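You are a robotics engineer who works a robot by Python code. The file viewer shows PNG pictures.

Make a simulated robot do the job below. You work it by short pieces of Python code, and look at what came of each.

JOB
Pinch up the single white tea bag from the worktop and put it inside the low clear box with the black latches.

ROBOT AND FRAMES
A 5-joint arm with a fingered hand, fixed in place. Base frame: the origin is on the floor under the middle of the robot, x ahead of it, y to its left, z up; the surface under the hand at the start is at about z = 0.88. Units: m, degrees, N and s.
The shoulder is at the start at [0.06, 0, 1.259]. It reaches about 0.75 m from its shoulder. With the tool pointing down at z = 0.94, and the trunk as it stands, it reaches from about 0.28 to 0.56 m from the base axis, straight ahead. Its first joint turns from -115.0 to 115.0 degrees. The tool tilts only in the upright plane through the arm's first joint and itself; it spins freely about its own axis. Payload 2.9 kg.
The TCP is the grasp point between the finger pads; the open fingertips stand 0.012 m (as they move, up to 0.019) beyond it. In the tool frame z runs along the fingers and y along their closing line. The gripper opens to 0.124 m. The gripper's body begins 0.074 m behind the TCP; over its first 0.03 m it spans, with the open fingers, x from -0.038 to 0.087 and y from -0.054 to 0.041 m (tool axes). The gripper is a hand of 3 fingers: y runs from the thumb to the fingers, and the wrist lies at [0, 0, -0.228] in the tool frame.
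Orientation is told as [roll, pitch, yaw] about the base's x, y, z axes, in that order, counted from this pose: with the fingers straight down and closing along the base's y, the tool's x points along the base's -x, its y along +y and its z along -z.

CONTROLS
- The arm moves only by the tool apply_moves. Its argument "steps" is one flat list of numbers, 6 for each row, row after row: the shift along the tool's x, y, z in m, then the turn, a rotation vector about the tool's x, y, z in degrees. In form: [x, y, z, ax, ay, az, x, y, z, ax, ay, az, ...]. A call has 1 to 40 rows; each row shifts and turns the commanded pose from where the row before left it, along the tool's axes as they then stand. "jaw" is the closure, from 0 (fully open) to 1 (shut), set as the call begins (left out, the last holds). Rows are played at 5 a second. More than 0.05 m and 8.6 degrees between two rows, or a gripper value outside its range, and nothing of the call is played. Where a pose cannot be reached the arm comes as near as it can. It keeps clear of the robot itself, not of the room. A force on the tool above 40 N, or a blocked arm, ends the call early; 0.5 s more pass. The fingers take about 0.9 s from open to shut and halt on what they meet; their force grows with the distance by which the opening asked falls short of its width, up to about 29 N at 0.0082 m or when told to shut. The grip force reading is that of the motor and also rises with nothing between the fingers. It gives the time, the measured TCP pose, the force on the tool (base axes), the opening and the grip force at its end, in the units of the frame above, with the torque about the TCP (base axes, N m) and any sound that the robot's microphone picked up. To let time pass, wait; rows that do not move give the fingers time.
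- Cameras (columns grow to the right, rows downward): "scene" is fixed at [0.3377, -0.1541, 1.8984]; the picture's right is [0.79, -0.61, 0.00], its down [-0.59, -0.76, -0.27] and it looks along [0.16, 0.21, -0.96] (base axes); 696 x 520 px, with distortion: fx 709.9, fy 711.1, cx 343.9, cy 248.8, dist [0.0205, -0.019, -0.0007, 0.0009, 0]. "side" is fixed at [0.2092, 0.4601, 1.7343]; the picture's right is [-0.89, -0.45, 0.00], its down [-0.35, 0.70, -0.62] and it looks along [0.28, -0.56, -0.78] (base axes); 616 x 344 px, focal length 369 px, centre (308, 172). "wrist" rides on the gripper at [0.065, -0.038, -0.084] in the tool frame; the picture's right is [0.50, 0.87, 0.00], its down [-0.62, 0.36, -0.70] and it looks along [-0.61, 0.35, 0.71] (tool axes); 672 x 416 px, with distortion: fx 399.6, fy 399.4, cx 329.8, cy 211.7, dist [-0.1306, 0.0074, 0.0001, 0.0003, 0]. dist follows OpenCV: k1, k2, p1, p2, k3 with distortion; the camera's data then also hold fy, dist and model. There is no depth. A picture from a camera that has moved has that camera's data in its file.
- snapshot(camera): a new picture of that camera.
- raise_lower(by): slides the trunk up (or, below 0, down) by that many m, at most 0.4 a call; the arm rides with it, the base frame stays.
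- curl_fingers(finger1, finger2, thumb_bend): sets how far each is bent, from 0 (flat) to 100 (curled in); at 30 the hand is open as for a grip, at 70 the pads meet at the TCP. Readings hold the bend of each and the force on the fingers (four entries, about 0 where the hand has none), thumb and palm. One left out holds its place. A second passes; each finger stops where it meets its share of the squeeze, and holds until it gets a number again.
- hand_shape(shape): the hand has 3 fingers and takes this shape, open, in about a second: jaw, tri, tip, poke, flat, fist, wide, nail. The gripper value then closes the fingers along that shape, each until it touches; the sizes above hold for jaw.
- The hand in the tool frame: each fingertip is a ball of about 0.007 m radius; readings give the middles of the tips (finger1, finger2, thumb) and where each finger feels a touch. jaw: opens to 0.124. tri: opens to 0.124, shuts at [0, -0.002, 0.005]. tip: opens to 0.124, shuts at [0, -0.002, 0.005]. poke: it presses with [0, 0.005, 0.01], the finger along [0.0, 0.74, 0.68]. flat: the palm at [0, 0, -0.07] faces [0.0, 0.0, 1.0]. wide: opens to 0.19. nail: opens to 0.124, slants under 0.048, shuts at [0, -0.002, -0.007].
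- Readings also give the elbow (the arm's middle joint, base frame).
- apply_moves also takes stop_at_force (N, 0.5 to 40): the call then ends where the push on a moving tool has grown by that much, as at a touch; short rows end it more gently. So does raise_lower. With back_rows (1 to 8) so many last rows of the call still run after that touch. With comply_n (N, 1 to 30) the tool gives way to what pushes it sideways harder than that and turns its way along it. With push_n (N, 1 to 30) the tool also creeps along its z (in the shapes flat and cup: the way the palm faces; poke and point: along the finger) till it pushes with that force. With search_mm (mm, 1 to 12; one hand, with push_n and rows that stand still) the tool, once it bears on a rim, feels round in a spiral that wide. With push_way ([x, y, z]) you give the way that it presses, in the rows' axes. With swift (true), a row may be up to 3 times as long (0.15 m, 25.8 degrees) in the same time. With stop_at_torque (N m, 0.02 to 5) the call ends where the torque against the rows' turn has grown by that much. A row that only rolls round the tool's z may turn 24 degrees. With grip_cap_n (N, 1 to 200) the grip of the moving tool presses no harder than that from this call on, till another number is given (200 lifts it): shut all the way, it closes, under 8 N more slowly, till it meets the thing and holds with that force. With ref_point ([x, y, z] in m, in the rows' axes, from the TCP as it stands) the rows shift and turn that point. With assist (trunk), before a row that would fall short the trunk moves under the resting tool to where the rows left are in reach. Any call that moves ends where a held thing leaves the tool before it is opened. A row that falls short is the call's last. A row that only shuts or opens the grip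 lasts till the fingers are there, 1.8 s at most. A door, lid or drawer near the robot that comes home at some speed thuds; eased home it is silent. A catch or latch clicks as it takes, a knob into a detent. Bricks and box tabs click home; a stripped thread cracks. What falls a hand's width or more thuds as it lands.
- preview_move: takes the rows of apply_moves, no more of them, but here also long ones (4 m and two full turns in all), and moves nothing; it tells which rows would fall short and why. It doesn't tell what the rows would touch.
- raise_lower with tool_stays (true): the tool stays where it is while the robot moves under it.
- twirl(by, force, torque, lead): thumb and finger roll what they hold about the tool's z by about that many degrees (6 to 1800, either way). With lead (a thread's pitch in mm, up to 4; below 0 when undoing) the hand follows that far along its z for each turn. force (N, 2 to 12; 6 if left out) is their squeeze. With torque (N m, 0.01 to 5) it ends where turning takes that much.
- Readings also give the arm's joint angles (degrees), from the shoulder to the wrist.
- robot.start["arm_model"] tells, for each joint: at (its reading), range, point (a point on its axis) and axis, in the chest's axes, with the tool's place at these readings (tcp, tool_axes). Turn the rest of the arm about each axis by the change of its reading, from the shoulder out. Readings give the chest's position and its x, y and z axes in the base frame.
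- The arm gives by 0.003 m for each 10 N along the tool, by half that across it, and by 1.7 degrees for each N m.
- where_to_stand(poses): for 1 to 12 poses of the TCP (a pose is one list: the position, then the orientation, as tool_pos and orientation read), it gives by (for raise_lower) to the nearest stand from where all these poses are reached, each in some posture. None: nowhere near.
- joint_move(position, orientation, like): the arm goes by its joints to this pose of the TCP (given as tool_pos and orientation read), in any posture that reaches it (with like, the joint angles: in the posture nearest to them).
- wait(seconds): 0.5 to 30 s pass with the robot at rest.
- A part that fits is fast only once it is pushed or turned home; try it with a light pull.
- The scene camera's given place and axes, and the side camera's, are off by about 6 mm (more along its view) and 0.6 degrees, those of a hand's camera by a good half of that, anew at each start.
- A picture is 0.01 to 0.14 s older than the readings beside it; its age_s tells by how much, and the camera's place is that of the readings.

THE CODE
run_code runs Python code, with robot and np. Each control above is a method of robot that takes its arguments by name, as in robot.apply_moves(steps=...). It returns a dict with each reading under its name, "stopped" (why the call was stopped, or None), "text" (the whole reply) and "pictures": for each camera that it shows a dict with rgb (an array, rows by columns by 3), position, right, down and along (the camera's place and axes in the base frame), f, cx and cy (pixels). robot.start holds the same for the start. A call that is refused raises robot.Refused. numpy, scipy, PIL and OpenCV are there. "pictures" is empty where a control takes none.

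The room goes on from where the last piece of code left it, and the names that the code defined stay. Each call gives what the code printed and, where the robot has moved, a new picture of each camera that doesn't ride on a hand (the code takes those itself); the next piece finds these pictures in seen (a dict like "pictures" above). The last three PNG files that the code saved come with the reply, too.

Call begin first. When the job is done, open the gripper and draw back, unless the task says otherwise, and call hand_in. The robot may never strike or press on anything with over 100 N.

Request:
begin()

```text
The code runs in /workdir/runs/start0.
clock: 0.0
tool_pos: [0.3214, -0.1742, 1.1772]
orientation: [0.0, 0.0, 0.0]
contact_force: [0.4, -0.5, 0.6]
torque: [0.01, 0.03, -0.02]
finger_gap: 0.1241
grasp_force: 0.0
shape: jaw
bend: [30.0, 30.0, 30.0]
finger forces: [0.1, 0.0, 0.0, 0.1, 0.0, 0.1]
fingertips: [[0.0593, 0.0343, 0.0052], [-0.0589, 0.0339, 0.0049], [0.0001, -0.0691, 0.0049]]
joint angles: [33.8, 18.0, 0.0, 112.9, 0.0, 49.2, -123.8]
elbow: [0.1619, -0.0697, 1.5291]
trunk travel left (down, up): [-0.8, 0.19]
chest position: [0.0005, 0.001, 1.2595]
chest axes: [[1.0, -0.0002, -0.0001], [0.0002, 1.0, -0.0004], [0.0001, 0.0004, 1.0]]
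at 0 s; pictures: scene, side
```

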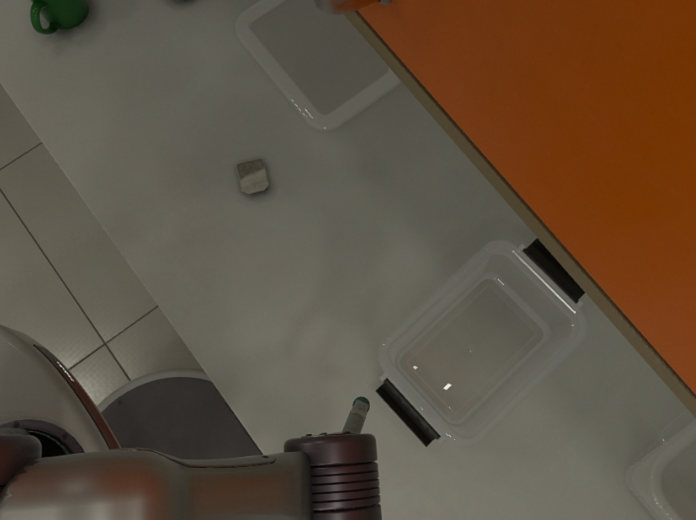

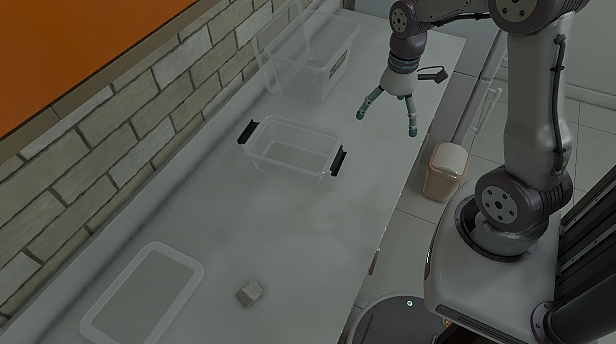

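```python
import numpy as np, cv2
from PIL import Image
print(robot.start.keys())
print(robot.start['arm_model'])
for k,p in robot.start['pictures'].items():
    print(k,{a:b for a,b in p.items() if a!='rgb'})
def crop(p,box,name,s=6,gain=1.0):
    im=Image.fromarray(np.clip(p['rgb']*gain,0,255).astype(np.uint8)).crop(box)
    im=im.resize((im.width*s,im.height*s),Image.BICUBIC); im.save(name)
P=robot.start['pictures']
crop(P['scene'],(213,137,293,217),'a.png',10,1.7)
crop(P['side'],(210,254,290,334),'b.png',10,1.7)
w=robot.snapshot(camera='wrist')
print(w.keys())
pw=w['pictures']['wrist']
Image.fromarray(pw['rgb']).save('w.png')
print({a:b for a,b in pw.items() if a!='rgb'})
```

```text
dict_keys(['stopped', 'text', 'clock', 'tool_pos', 'orientation', 'contact_force', 'torque', 'finger_gap', 'grasp_force', 'shape', 'bend', 'finger forces', 'fingertips', 'joint angles', 'elbow', 'trunk travel left (down, up)', 'chest position', 'chest axes', 'pictures', 'arm_model'])
{'at': [33.78, 17.96, 0.0, 112.88, 0.0, 49.17, -123.76], 'range': [[-112.0, 112.0], [-18.0, 155.0], [0.0, 0.0], [2.0, 147.0], [0.0, 0.0], [-115.0, 115.0], [-172.0, 172.0]], 'point': [[0.0599, -0.0005, -0.0999], [0.0598, -0.0005, 0.0001], [0.0824, -0.0157, 0.084], [0.1612, -0.0685, 0.2694], [0.2246, -0.1109, 0.247], [0.3214, -0.1755, 0.1464], [0.3214, -0.1755, 0.0764]], 'axis': [[0.0001, 0.0004, -1.0], [0.5559, 0.8312, 0.0004], [0.0, 0.0, 0.0], [0.5559, 0.8312, 0.0004], [0.0, 0.0, 0.0], [0.5559, 0.8312, 0.0004], [0.0, 0.0005, -1.0]], 'slides': [False, False, False, False, False, False, False], 'tcp': [0.3214, -0.1754, -0.0818], 'tool_axes': [[-1.0, 0.0003, 0.0], [0.0003, 1.0, 0.0005], [0.0, 0.0005, -1.0]]}
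scene {'position': array([ 0.3377, -0.1541,  1.8984]), 'right': array([ 0.7937, -0.6083,  0.    ]), 'down': array([-0.5857, -0.7643, -0.27  ]), 'along': array([ 0.1642,  0.2143, -0.9629]), 'f': 709.9, 'cx': 343.9, 'cy': 248.8, 'fy': 711.1, 'dist': array([ 0.0205, -0.019 , -0.0007,  0.0009,  0.    ]), 'model': 'radial', 'age_s': 0.07}
wrist {'position': array([ 0.2574, -0.2123,  1.2619]), 'right': array([-4.997e-01,  8.662e-01, -4.000e-04]), 'down': array([0.6173, 0.3564, 0.7013]), 'along': array([ 0.6076,  0.3503, -0.7128]), 'f': 399.6, 'cx': 329.8, 'cy': 211.7, 'fy': 399.4, 'dist': array([-1.306e-01,  7.400e-03,  1.000e-04,  3.000e-04,  0.000e+00]), 'model': 'radial', 'age_s': 0.074}
side {'position': array([0.2092, 0.4601, 1.7343]), 'right': array([-0.8933, -0.4495,  0.    ]), 'down': array([-0.3509,  0.6973, -0.625 ]), 'along': array([ 0.2809, -0.5583, -0.7806]), 'f': 368.7, 'cx': 308.0, 'cy': 172.0, 'age_s': 0.081}
dict_keys(['stopped', 'text', 'taken', 'pictures'])
{'position': array([ 0.2574, -0.2123,  1.2619]), 'right': array([-4.997e-01,  8.662e-01, -4.000e-04]), 'down': array([0.6173, 0.3564, 0.7013]), 'along': array([ 0.6076,  0.3503, -0.7128]), 'f': 399.6, 'cx': 329.8, 'cy': 211.7, 'fy': 399.4, 'dist': array([-1.306e-01,  7.400e-03,  1.000e-04,  3.000e-04,  0.000e+00]), 'model': 'radial', 'age_s': 0.074}
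at 0 s; pictures: a.png, b.png, w.png
```

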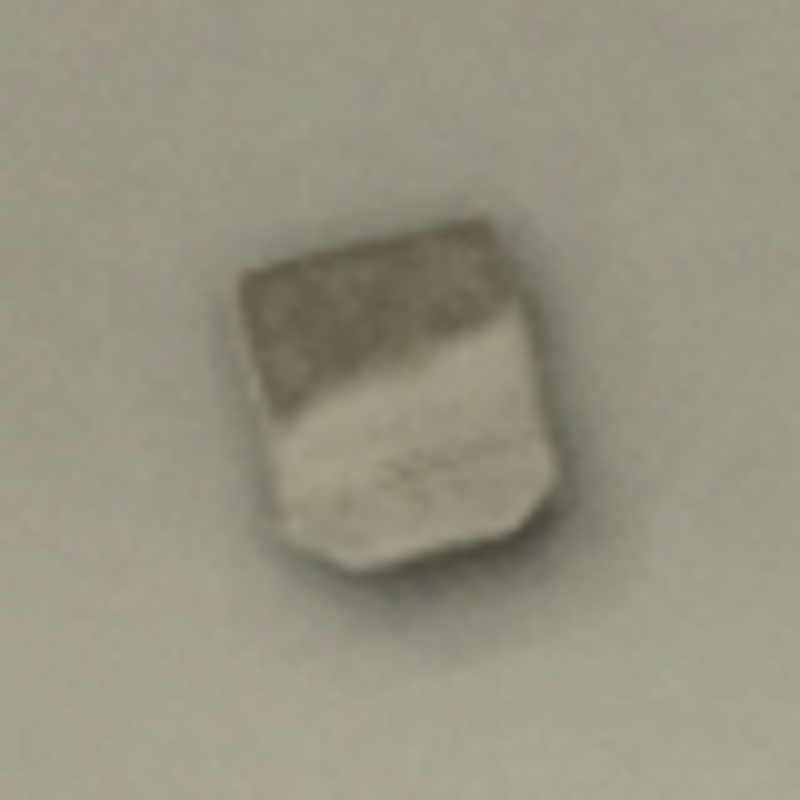

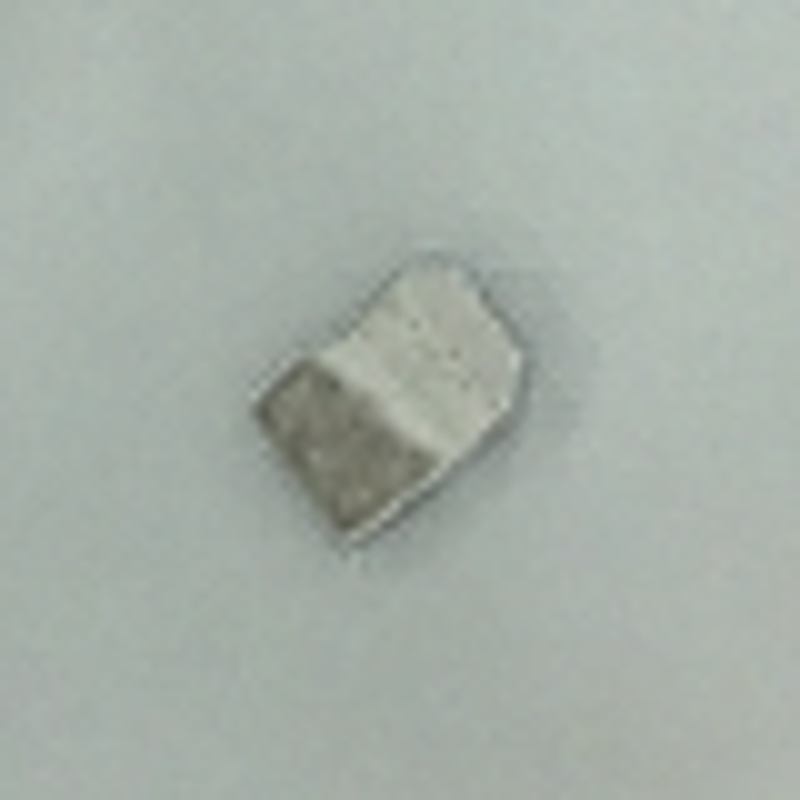

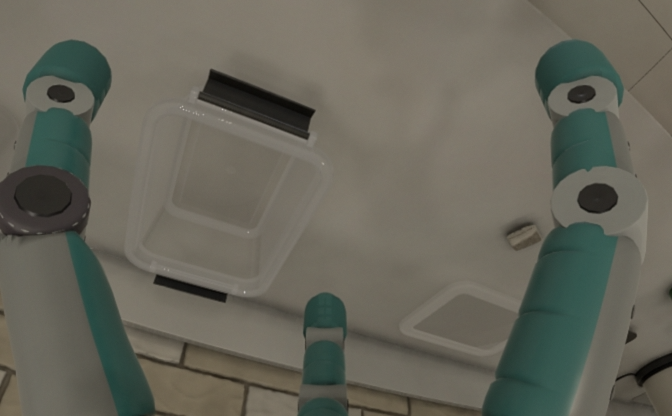

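```python
def ray(p,u,v):
    K=np.array([[p['f'],0,p['cx']],[0,p.get('fy',p['f']),p['cy']],[0,0,1.]])
    d=np.array(p.get('dist',np.zeros(5)),float)
    x,y=cv2.undistortPoints(np.array([[[u,v]]],float),K,d)[0,0]
    r=x*np.array(p['right'])+y*np.array(p['down'])+np.array(p['along'])
    return np.array(p['position']),r/np.linalg.norm(r)
def onz(p,u,v,z):
    o,r=ray(p,u,v); return o+r*(z-o[2])/r[2]
def tri(*obs):
    A=np.zeros((3,3));b=np.zeros(3);R=[]
    for p,u,v in obs:
        o,r=ray(p,u,v);M=np.eye(3)-np.outer(r,r);A+=M;b+=M@o;R.append((o,M))
    x=np.linalg.solve(A,b)
    return x,[round(float(np.linalg.norm(M@(x-o))),4) for o,M in R]
def proj(p,X):
    K=np.array([[p['f'],0,p['cx']],[0,p.get('fy',p['f']),p['cy']],[0,0,1.]])
    d=np.array(p.get('dist',np.zeros(5)),float)
    R=np.array([p['right'],p['down'],p['along']])
    Y=(np.atleast_2d(X)-p['position'])@R.T
    return cv2.projectPoints(Y,np.zeros(3),np.zeros(3),K,d)[0][:,0]
np.set_printoptions(precision=4,suppress=True)
sc,sd=P['scene'],P['side']
def a(u,v): return (sc,213+u/10-.5,137+v/10-.5)
def b(u,v): return (sd,210+u/10-.5,254+v/10-.5)
print(tri(a(242,275),b(345,535)))
print(tri(a(490,215),b(255,410)))
print(tri(a(555,475),b(405,270)))
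print(tri(a(285,540),b(525,370)))
print(tri(a(400,400),b(400,400),(pw,523,236)))
for uv in [(242,275),(490,215),(555,475),(515,530),(355,572),(285,540)]:
    print(onz(*a(*uv),0.885))
print('box')
print(tri((sc,407,413),(sd,339,161),(pw,257,100)))
print(tri((sc,553,270),(sd,248,131),(pw,190,289)))
crop(sc,(360,220,610,470),'a.png',4,1.7)
crop(sd,(220,90,370,210),'b.png',6,1.7)
crop(pw,(490,205,560,265),'w.png',12,1.7)
```

```text
(array([0.4621, 0.2734, 0.8982]), [0.0018, 0.0018])
(array([0.4971, 0.2586, 0.8973]), [0.0011, 0.0011])
(array([0.4807, 0.2165, 0.904 ]), [0.0024, 0.0024])
(array([0.4408, 0.2278, 0.9156]), [0.0016, 0.0016])
(array([0.4732, 0.2405, 0.8896]), [0.0063, 0.0013, 0.0067])
[0.462  0.2784 0.885 ]
[0.498  0.2633 0.885 ]
[0.481  0.2228 0.885 ]
[0.471  0.2193 0.885 ]
[0.4478 0.2285 0.885 ]
[0.4424 0.2392 0.885 ]
box
(array([ 0.4322, -0.1751,  0.9514]), [0.0068, 0.0013, 0.0078])
(array([ 0.7065, -0.1476,  0.9724]), [0.0083, 0.0045, 0.0106])
at 0 s; pictures: a.png, b.png, w.png
```

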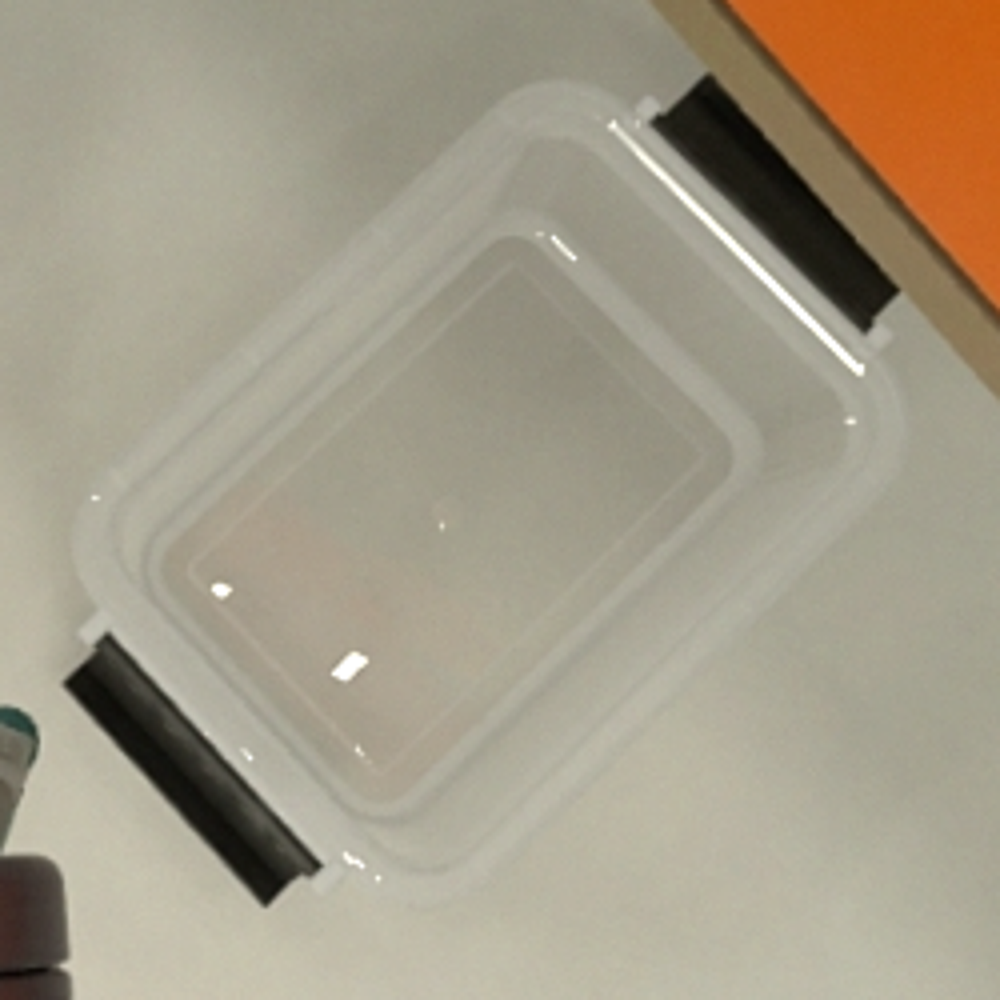

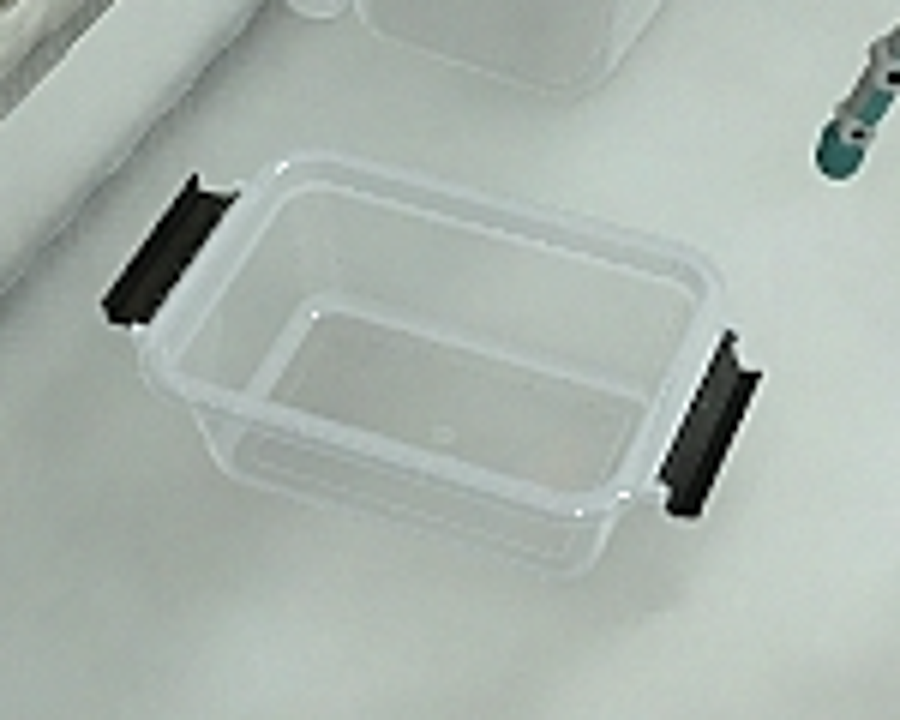

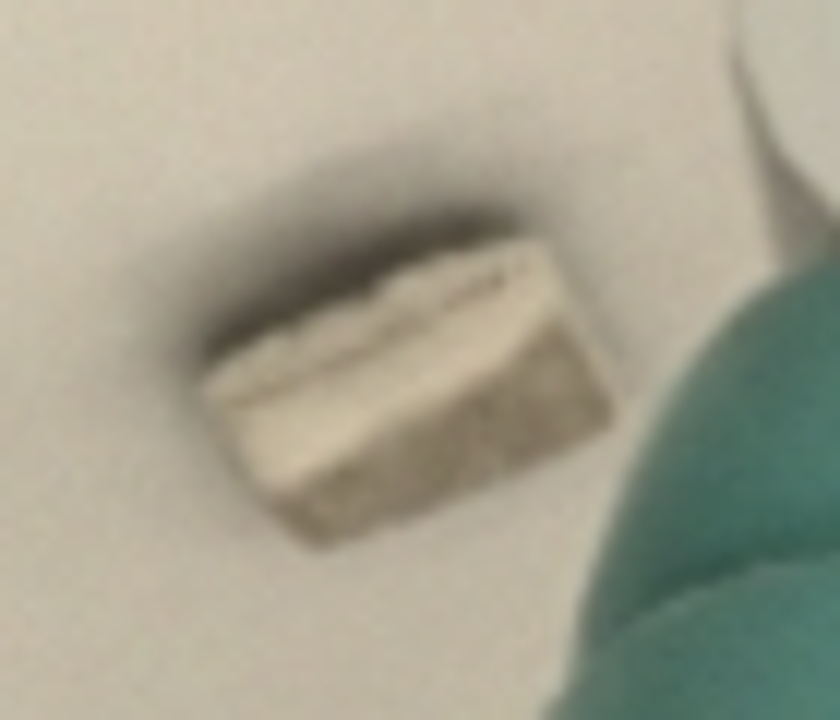

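```python
def plane(p,u1,v1,u2,v2):
    o,r1=ray(p,u1,v1);o,r2=ray(p,u2,v2);n=np.cross(r1,r2);n/=np.linalg.norm(n);return n,n@o
def line(pl1,pl2,y):
    A=np.array([pl1[0],pl2[0],[0,1,0]]);return np.linalg.solve(A,[pl1[1],pl2[1],y])
for y in (-.2,.2):
    print('orange edge',line(plane(sc,360,12,696,395),plane(sd,0,137,195,0),y))
    print('brown edge',line(plane(sc,345,15,696,418),plane(sd,0,162,226,0),y))
print('box bottom centre',tri((sc,360+443/4-.5,220+512/4-.5),(sd,220+443/6-.5,90+434/6-.5),(pw,230,170)))
for uv in [(75,540),(550,80),(905,420),(430,905)]:
    print(onz(sc,360+uv[0]/4,220+uv[1]/4,0.96))
for uv in [(160,570),(515,230),(745,450),(380,810)]:
    print(onz(sc,360+uv[0]/4,220+uv[1]/4,0.885))
Image.fromarray(np.clip(sd['rgb']*1.5,0,255).astype(np.uint8)).resize((1232,688),Image.BICUBIC).save('b.png')
Image.fromarray(np.clip(sc['rgb']*1.5,0,255).astype(np.uint8)).resize((1392,1040),Image.BICUBIC).save('a.png')
for yaw in (-112,68,-22,158):
    print(yaw,robot.where_to_stand(poses=[[0.47,0.246,0.885,0,0,yaw],[0.47,0.246,1.05,0,0,yaw]])['text'])
print(robot.where_to_stand(poses=[[0.47,0.246,0.885,0,0,68],[0.47,0.246,1.05,0,0,68],[0.56,-0.16,1.05,0,0,0],[0.56,-0.16,0.91,0,0,0]])['text'])
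```

```text
orange edge [ 0.49   -0.2     1.5428]
brown edge [ 0.4959 -0.2     1.5092]
orange edge [0.4923 0.2    1.5416]
brown edge [0.4926 0.2    1.5208]
box bottom centre (array([ 0.5681, -0.1602,  0.8912]), [0.0078, 0.0024, 0.0087])
[ 0.4459 -0.0883  0.96  ]
[ 0.673  -0.0638  0.96  ]
[ 0.6894 -0.2246  0.96  ]
[ 0.464  -0.2474  0.96  ]
[ 0.4719 -0.1097  0.885 ]
[ 0.6523 -0.0922  0.885 ]
[ 0.6648 -0.2035  0.885 ]
[ 0.4808 -0.2203  0.885 ]
-112 by: -0.1
68 by: -0.1
-22 by: -0.1
158 by: -0.1
by: None
at 0 s; pictures: scene, side, b.png, a.png
```

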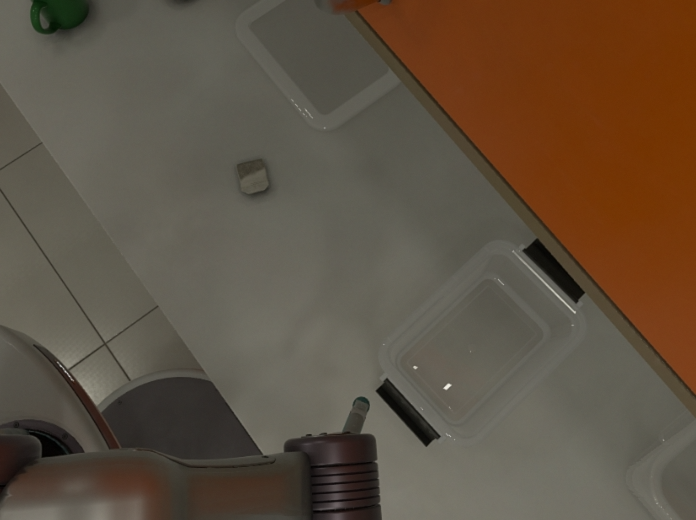

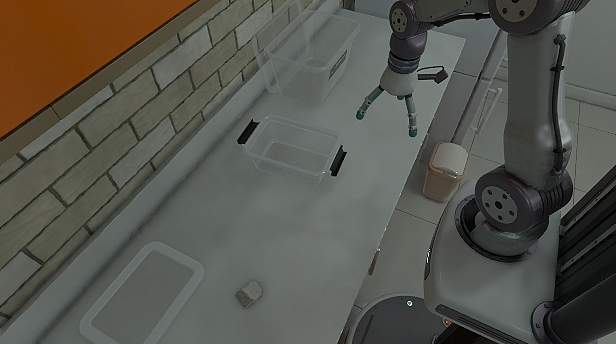

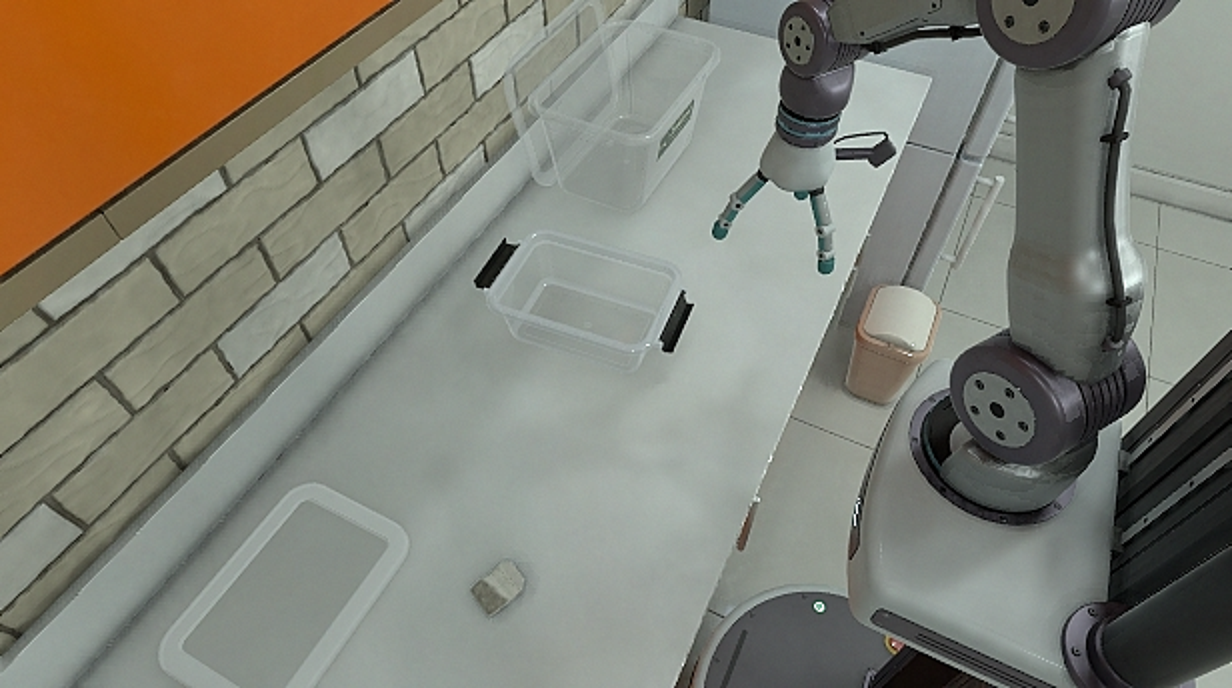

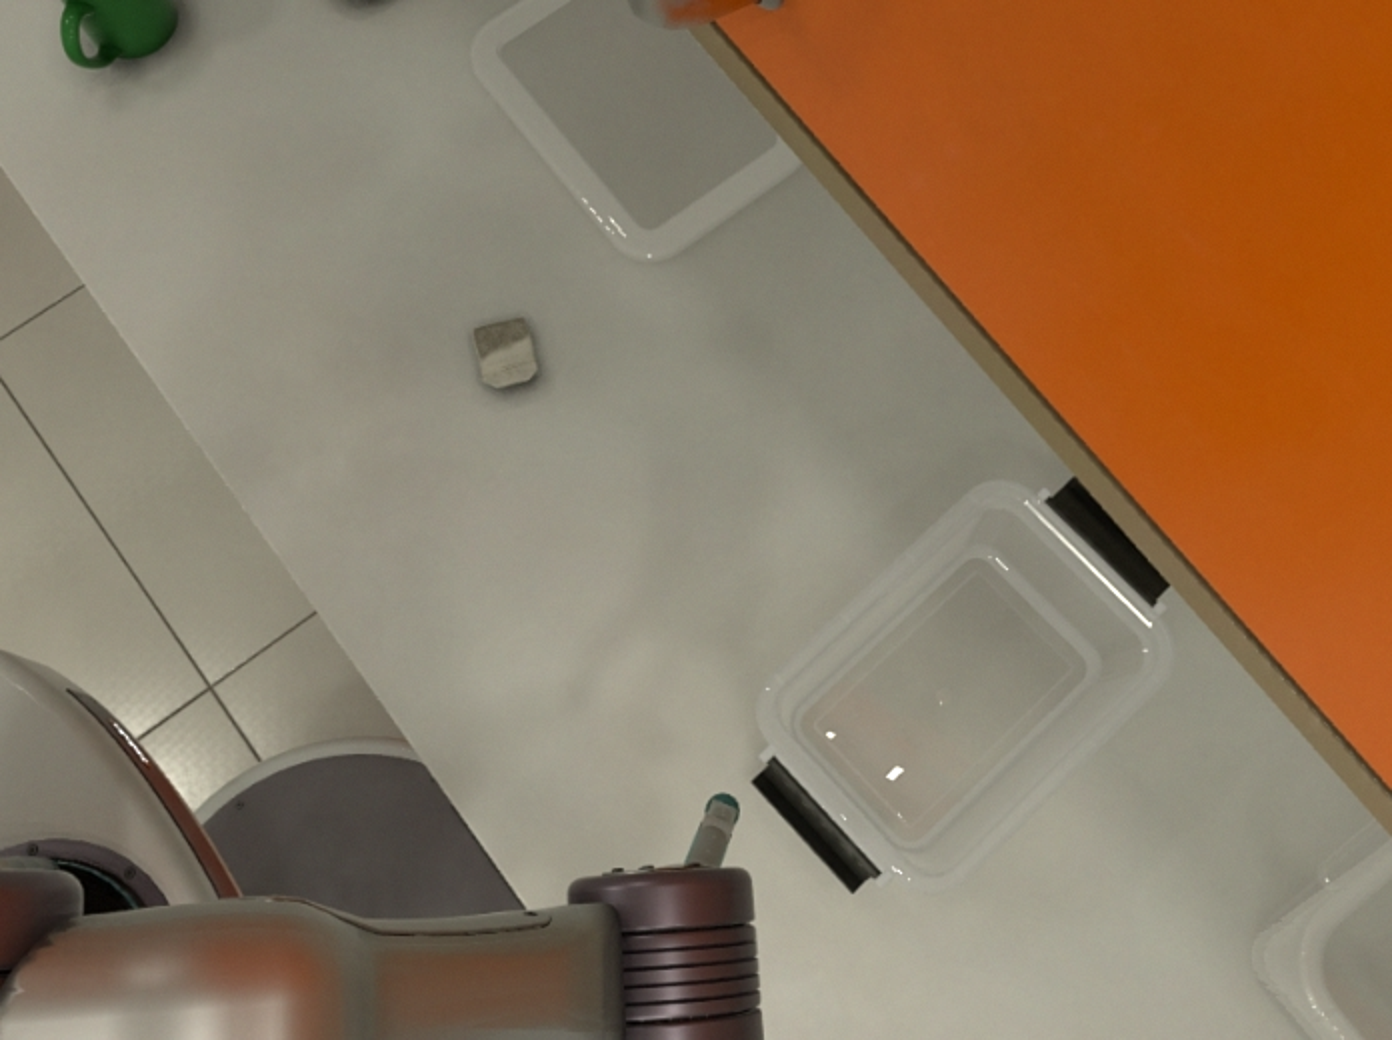

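```python
from scipy.spatial.transform import Rotation as Rot
R0=np.diag([-1.,1.,-1.])
def Rof(o): return Rot.from_euler('xyz',o,degrees=True).as_matrix()@R0
cur={}
def upd(r):
    cur['p']=np.array(r['tool_pos']);cur['R']=Rof(r['orientation']);cur['r']=r;return r
def rows_to(p,R=None,step=0.03,ang=6.0,p0=None,Ra=None):
    p0=cur['p'] if p0 is None else p0; Ra=cur['R'] if Ra is None else Ra
    R=Ra if R is None else R
    p=np.array(p,float)
    rv=Rot.from_matrix(Ra.T@R).as_rotvec()
    n=int(max(1,np.ceil(np.linalg.norm(p-p0)/step),np.ceil(np.degrees(np.linalg.norm(rv))/ang)))
    out=[];Rk=Ra.copy()
    for i in range(n):
        out+=list(Rk.T@((p-p0)/n))+list(np.degrees(rv/n));Rk=Rk@Rot.from_rotvec(rv/n).as_matrix()
    return [float(x) for x in out]
def go(p,R=None,step=0.03,ang=6.0,**k):
    r=upd(robot.apply_moves(steps=rows_to(p,R,step,ang),**k));return r
def wr(name='w.png',s=2,gain=1.4):
    p=robot.snapshot(camera='wrist')['pictures']['wrist']
    crop(p,(0,0,672,416),name,s,gain);return p
r=upd(robot.raise_lower(by=-0.1));print(r['text'])
r=upd(robot.hand_shape(shape='tip'));print(r['text'])
print(robot.preview_move(steps=rows_to([0.47,0.246,1.0],Rof([0,0,67])))['text'])
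```

```text
clock: 1.7
tool_pos: [0.3209, -0.1748, 1.0774]
orientation: [0.0, 0.0, 0.0]
contact_force: [0.0, 0.4, -0.8]
torque: [0.06, -0.03, -0.01]
finger_gap: 0.1241
grasp_force: 0.0
shape: jaw
bend: [30.0, 30.0, 30.0]
finger forces: [0.0, 0.1, 0.1, 0.0, 0.0, 0.1]
fingertips: [[0.0593, 0.0343, 0.0052], [-0.0589, 0.0339, 0.0049], [0.0001, -0.0691, 0.0049]]
joint angles: [33.8, 18.1, 0.0, 113.3, 0.0, 48.5, -123.8]
elbow: [0.1605, -0.0679, 1.4316]
trunk travel left (down, up): [-0.7, 0.29]
chest position: [0.0007, -0.0, 1.1616]
chest axes: [[1.0, 0.0, 0.0], [0.0, 1.0, -0.0005], [0.0, 0.0005, 1.0]]
clock: 2.6
tool_pos: [0.3209, -0.1748, 1.077]
orientation: [0.0, 0.0, 0.0]
contact_force: [-0.1, 0.0, -0.8]
torque: [0.01, -0.01, 0.03]
finger_gap: 0.1241
grasp_force: 0.0
shape: tip
bend: [30.0, 30.0, 30.0]
finger forces: [0.0, 0.0, 0.0, 0.0, 0.0, 0.0]
fingertips: [[0.0593, 0.0343, 0.0052], [-0.0589, 0.0339, 0.0049], [0.0001, -0.0691, 0.0049]]
joint angles: [33.8, 18.2, 0.0, 113.3, 0.0, 48.5, -123.8]
elbow: [0.1605, -0.0679, 1.4316]
trunk travel left (down, up): [-0.7, 0.29]
chest position: [0.0009, -0.0001, 1.1616]
chest axes: [[1.0, 0.0, -0.0001], [0.0, 1.0, -0.0004], [0.0001, 0.0004, 1.0]]
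every row is in reach
fingertips at the last pose, as now bent (base frame): [[0.416, 0.205, 0.995], [0.462, 0.314, 0.995], [0.534, 0.219, 0.995]]
at 3 s; pictures: scene, side
```

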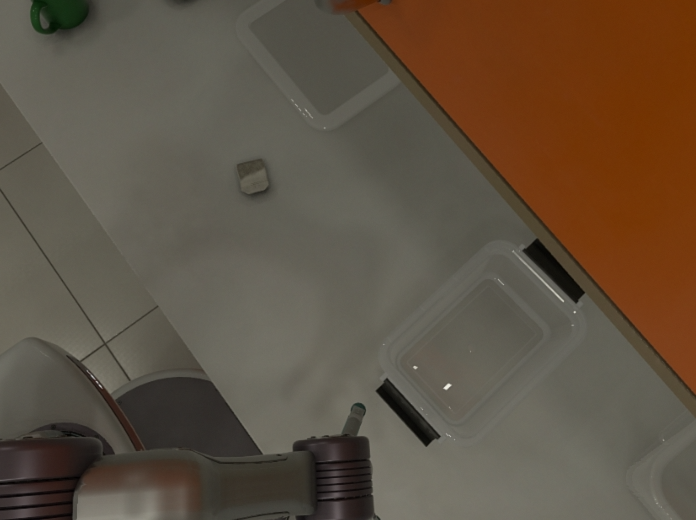

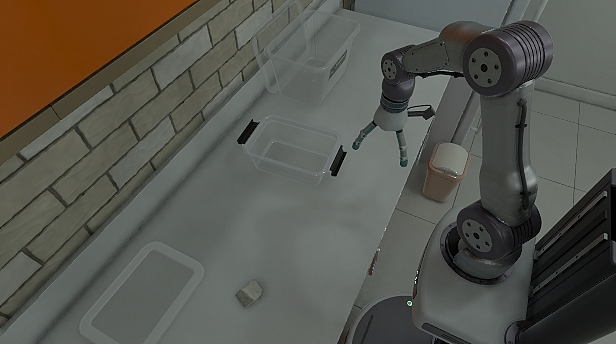

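```python
Rg=Rof([0,0,67])
r=go([0.47,0.246,1.03],Rg);print(r['tool_pos'],r['orientation'],r['stopped'])
w1=wr('w1.png')
r=go([0.47,0.246,0.96],Rg);print(r['text'])
w2=wr('w2.png')
```

```text
[0.4718, 0.2474, 1.031] [0.0, 0.2, 66.9] None
clock: 7.7
tool_pos: [0.4705, 0.2445, 0.9622]
orientation: [0.0, 0.3, 66.9]
contact_force: [-0.3, -0.1, -0.7]
torque: [-0.03, -0.01, 0.03]
finger_gap: 0.1241
grasp_force: 0.1
shape: tip
bend: [30.0, 30.0, 30.0]
finger forces: [0.0, 0.0, 0.0, 0.0, 0.0, 0.0]
fingertips: [[0.0593, 0.0343, 0.0052], [-0.0589, 0.0339, 0.0049], [0.0001, -0.0691, 0.0049]]
joint angles: [-30.7, 58.8, 0.0, 64.3, 0.0, 56.9, -126.2]
elbow: [0.2892, 0.1341, 1.2854]
joints allow a turn about the tool's z of: [290.0, -40.0]
trunk travel left (down, up): [-0.7, 0.29]
chest position: [0.0014, 0.0024, 1.162]
chest axes: [[1.0, 0.0, -0.001], [0.0, 1.0, -0.0022], [0.001, 0.0022, 1.0]]
at 8 s; pictures: scene, side, w1.png, w2.png
```

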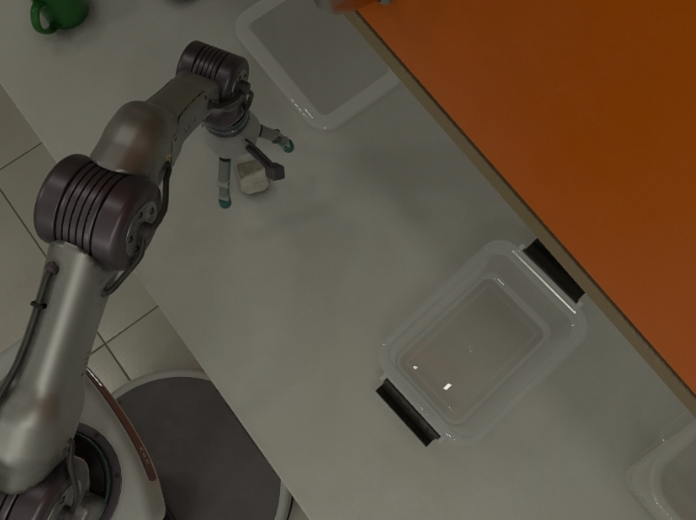

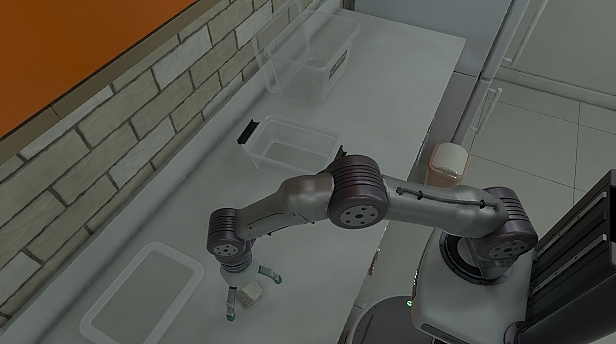

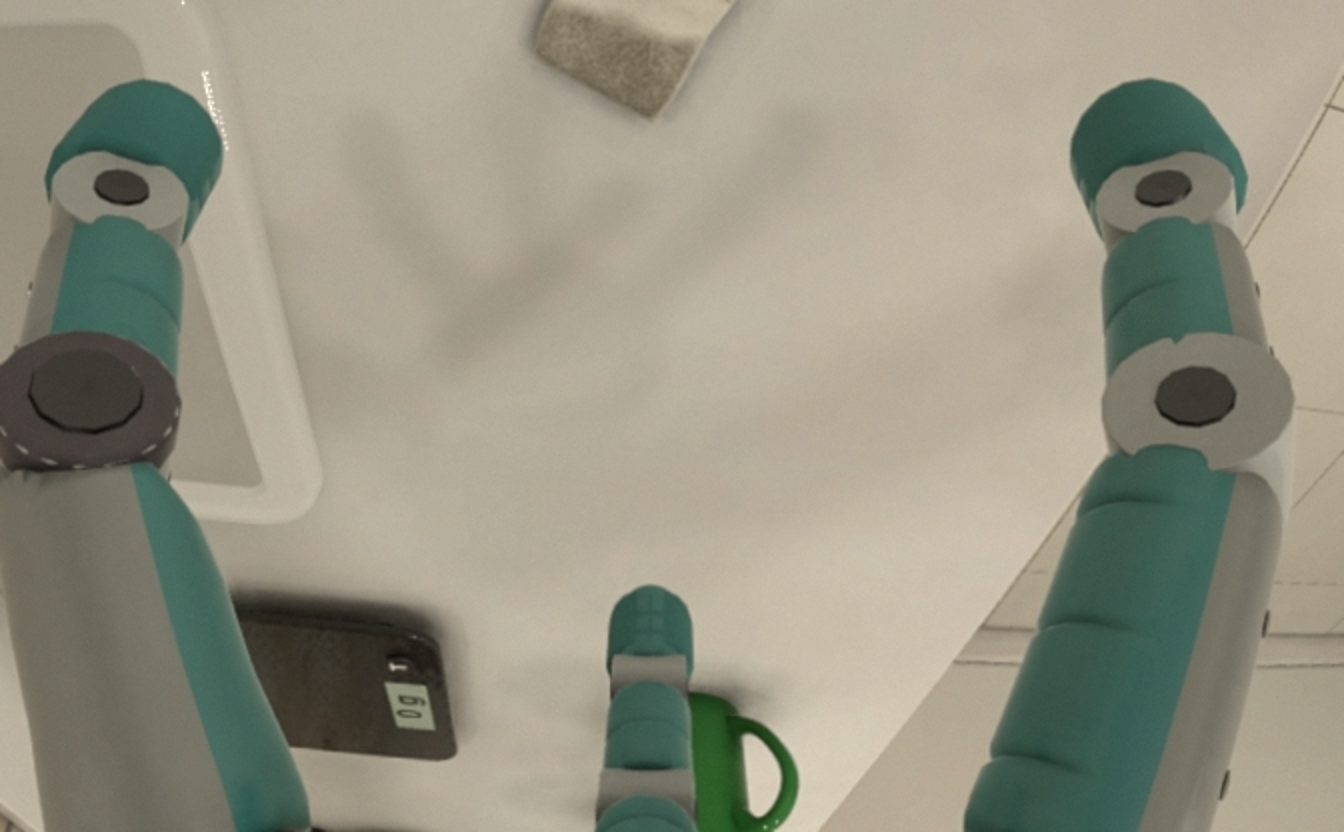

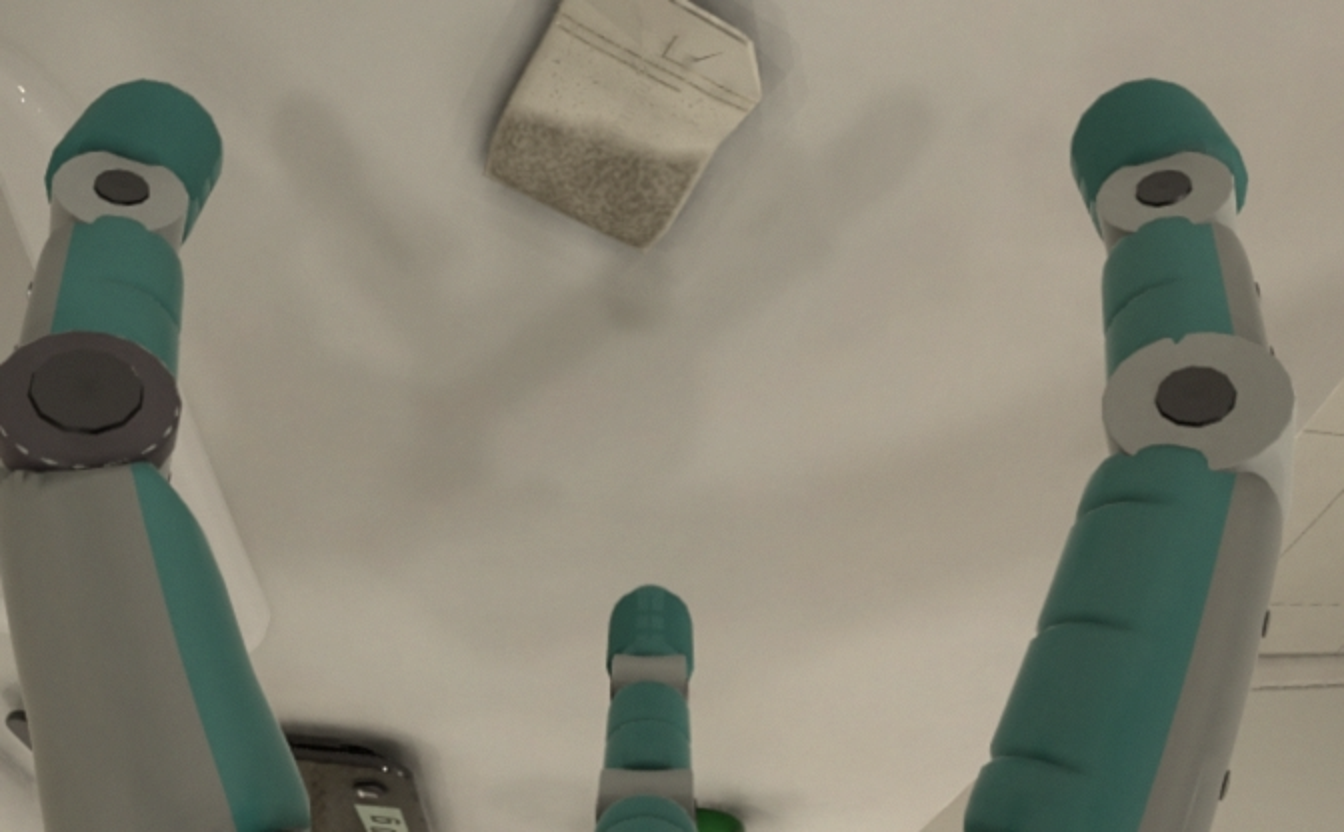

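```python
r=go([0.47,0.206,0.96],Rg);print(r['tool_pos'],r['orientation'])
w3=wr('w3.png')
for j in (0.3,0.5,0.7,1.0,0.3):
    r=upd(robot.apply_moves(steps=[0]*6,jaw=j));print(j,r['finger_gap'],r['fingertips'],r['bend'],r['grasp_force'])
r=go([0.48,0.17,0.93],Rg);print(r['tool_pos'],r['orientation'])
w4=wr('w4.png')
print(tri((w1,651/2,118/2),(w2,645/2,248/2)))
print(tri((w1,534/2,52/2),(w2,486/2,172/2)))
```

```text
[0.47, 0.2068, 0.958] [-0.3, -0.2, 67.4]
0.3 0.0827 [[0.0413, 0.0243, 0.0048], [-0.0407, 0.024, 0.0045], [0.0, -0.0489, 0.0053]] [43.0, 43.0, 44.0] 0.0
0.5 0.0591 [[0.0306, 0.0171, 0.0046], [-0.0297, 0.0166, 0.0054], [0.0, -0.0383, 0.0047]] [52.0, 52.0, 50.0] 0.0
0.7 0.0377 [[0.0198, 0.0115, 0.0035], [-0.0197, 0.0121, 0.0044], [0.0005, -0.0242, 0.0053]] [59.0, 59.0, 58.0] 0.0
1.0 0.0001 [[0.0041, 0.0022, 0.0044], [-0.0039, 0.0022, 0.005], [-0.0004, -0.0042, 0.0037]] [71.0, 71.0, 70.0] 28.8
0.3 0.0849 [[0.0431, 0.0249, 0.0052], [-0.0425, 0.0251, 0.0049], [-0.0002, -0.0501, 0.0044]] [43.0, 42.0, 43.0] 0.0
[0.48, 0.1711, 0.928] [-0.2, 0.0, 66.9]
(array([0.472 , 0.2662, 0.8912]), [0.0001, 0.0001])
(array([0.506 , 0.2479, 0.8978]), [0.0004, 0.0004])
at 17 s; pictures: scene, side, w3.png, w4.png
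```

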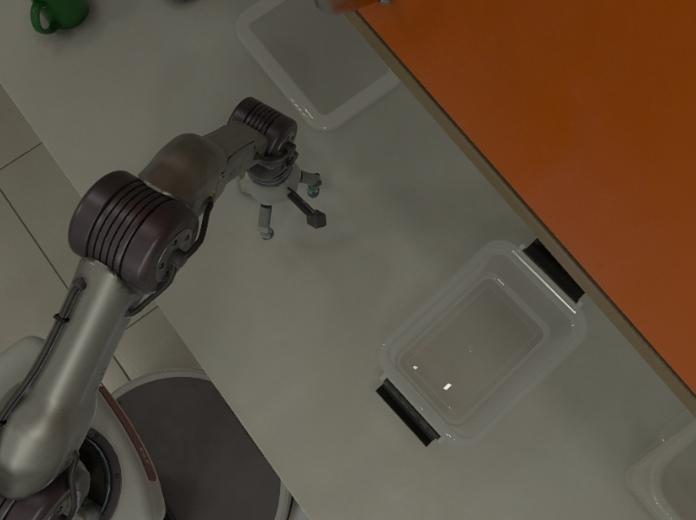

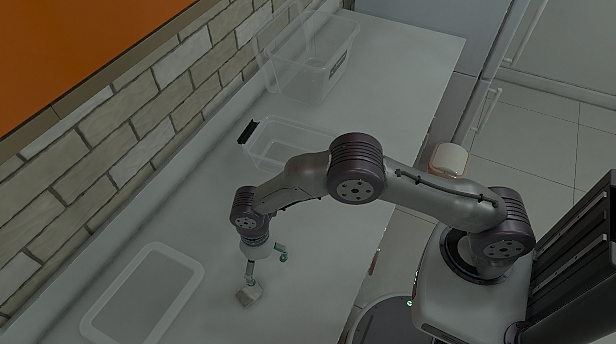

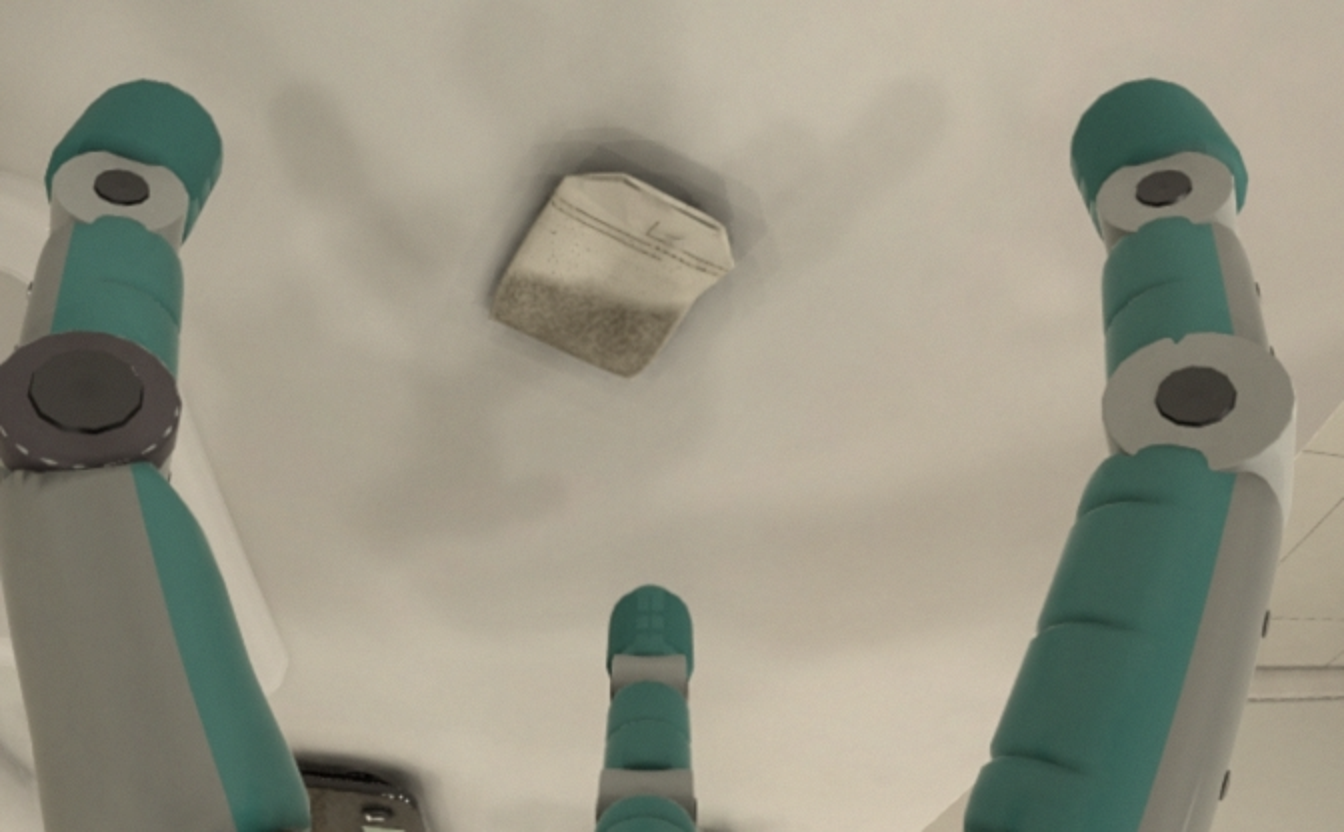

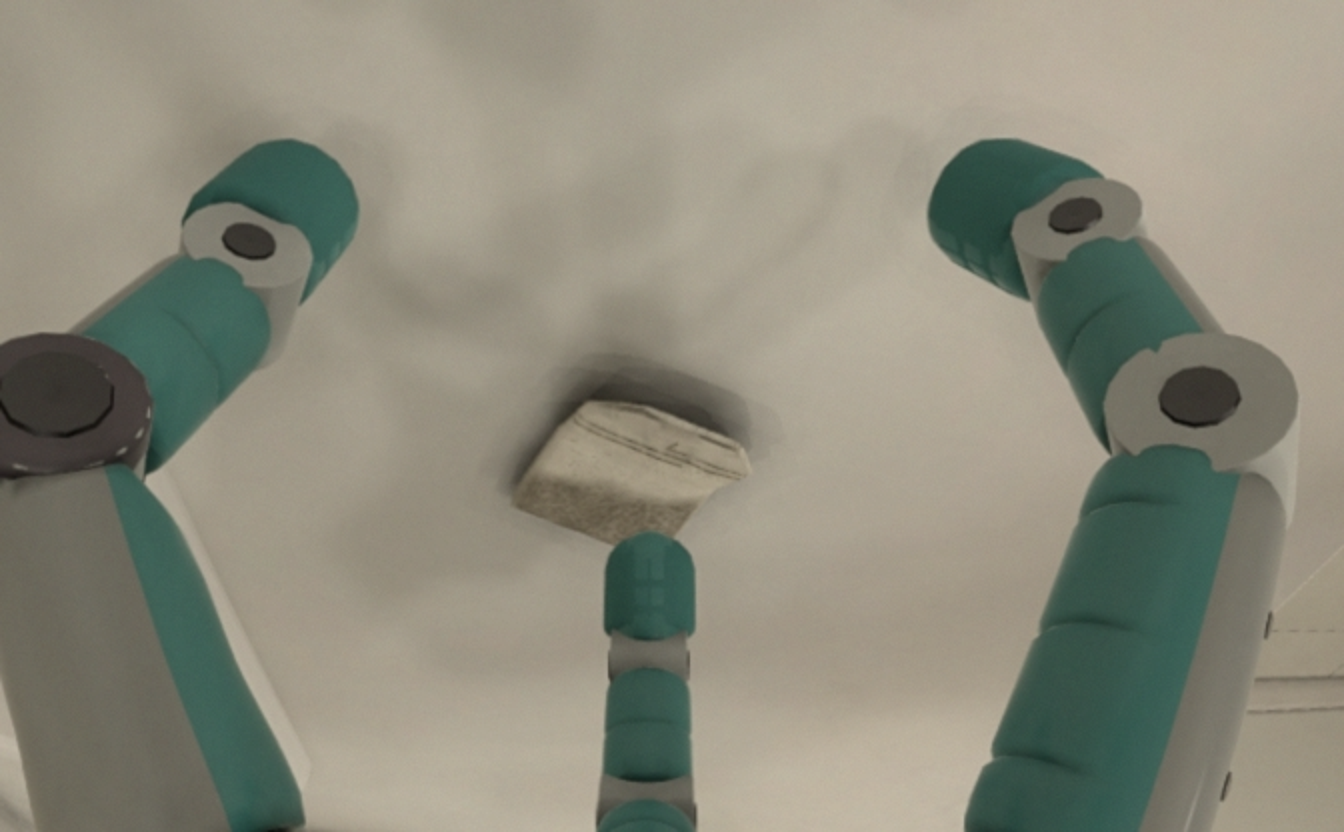

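```python
def h(w,u,v): return (w,u/2-.25,v/2-.25)
print('bottom near',tri(h(w1,651,118),h(w2,645,248),h(w3,631,377)))
print('bottom far',tri(h(w1,534,52),h(w2,486,172),h(w3,491,315),h(w4,513,503)))
print('shoulder near',tri(h(w2,761,98),h(w3,734,265),h(w4,751,472)))
print('top near',tri(h(w2,751,41),h(w3,722,224),h(w4,742,446)))
print('top far',tri(h(w3,625,174),h(w4,648,405)))
print('shoulder far',tri(h(w3,565,176),h(w4,590,401)))
print('staple',tri(h(w2,665,55),h(w3,648,235),h(w4,666,449)))
print('waist near',tri(h(w2,714,152),h(w3,692,303),h(w4,712,494)))
crop(w3,(230,70,390,200),'a.png',7,1.4)
crop(w4,(240,170,400,290),'b.png',7,1.4)
```

```text
bottom near (array([0.4718, 0.2703, 0.8823]), [0.0006, 0.001, 0.0005])
bottom far (array([0.5084, 0.2539, 0.883 ]), [0.0012, 0.0014, 0.0006, 0.0004])
shoulder near (array([0.4527, 0.2296, 0.8872]), [0.0005, 0.001, 0.0005])
top near (array([0.4576, 0.2173, 0.8912]), [0.0006, 0.001, 0.0005])
top far (array([0.4795, 0.2058, 0.8938]), [0.0001, 0.0001])
shoulder far (array([0.4915, 0.2097, 0.8901]), [0.0001, 0.0001])
staple (array([0.4732, 0.2232, 0.8885]), [0.0003, 0.0007, 0.0006])
waist near (array([0.4594, 0.2453, 0.8815]), [0.0005, 0.0008, 0.0004])
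at 17 s; pictures: a.png, b.png
```

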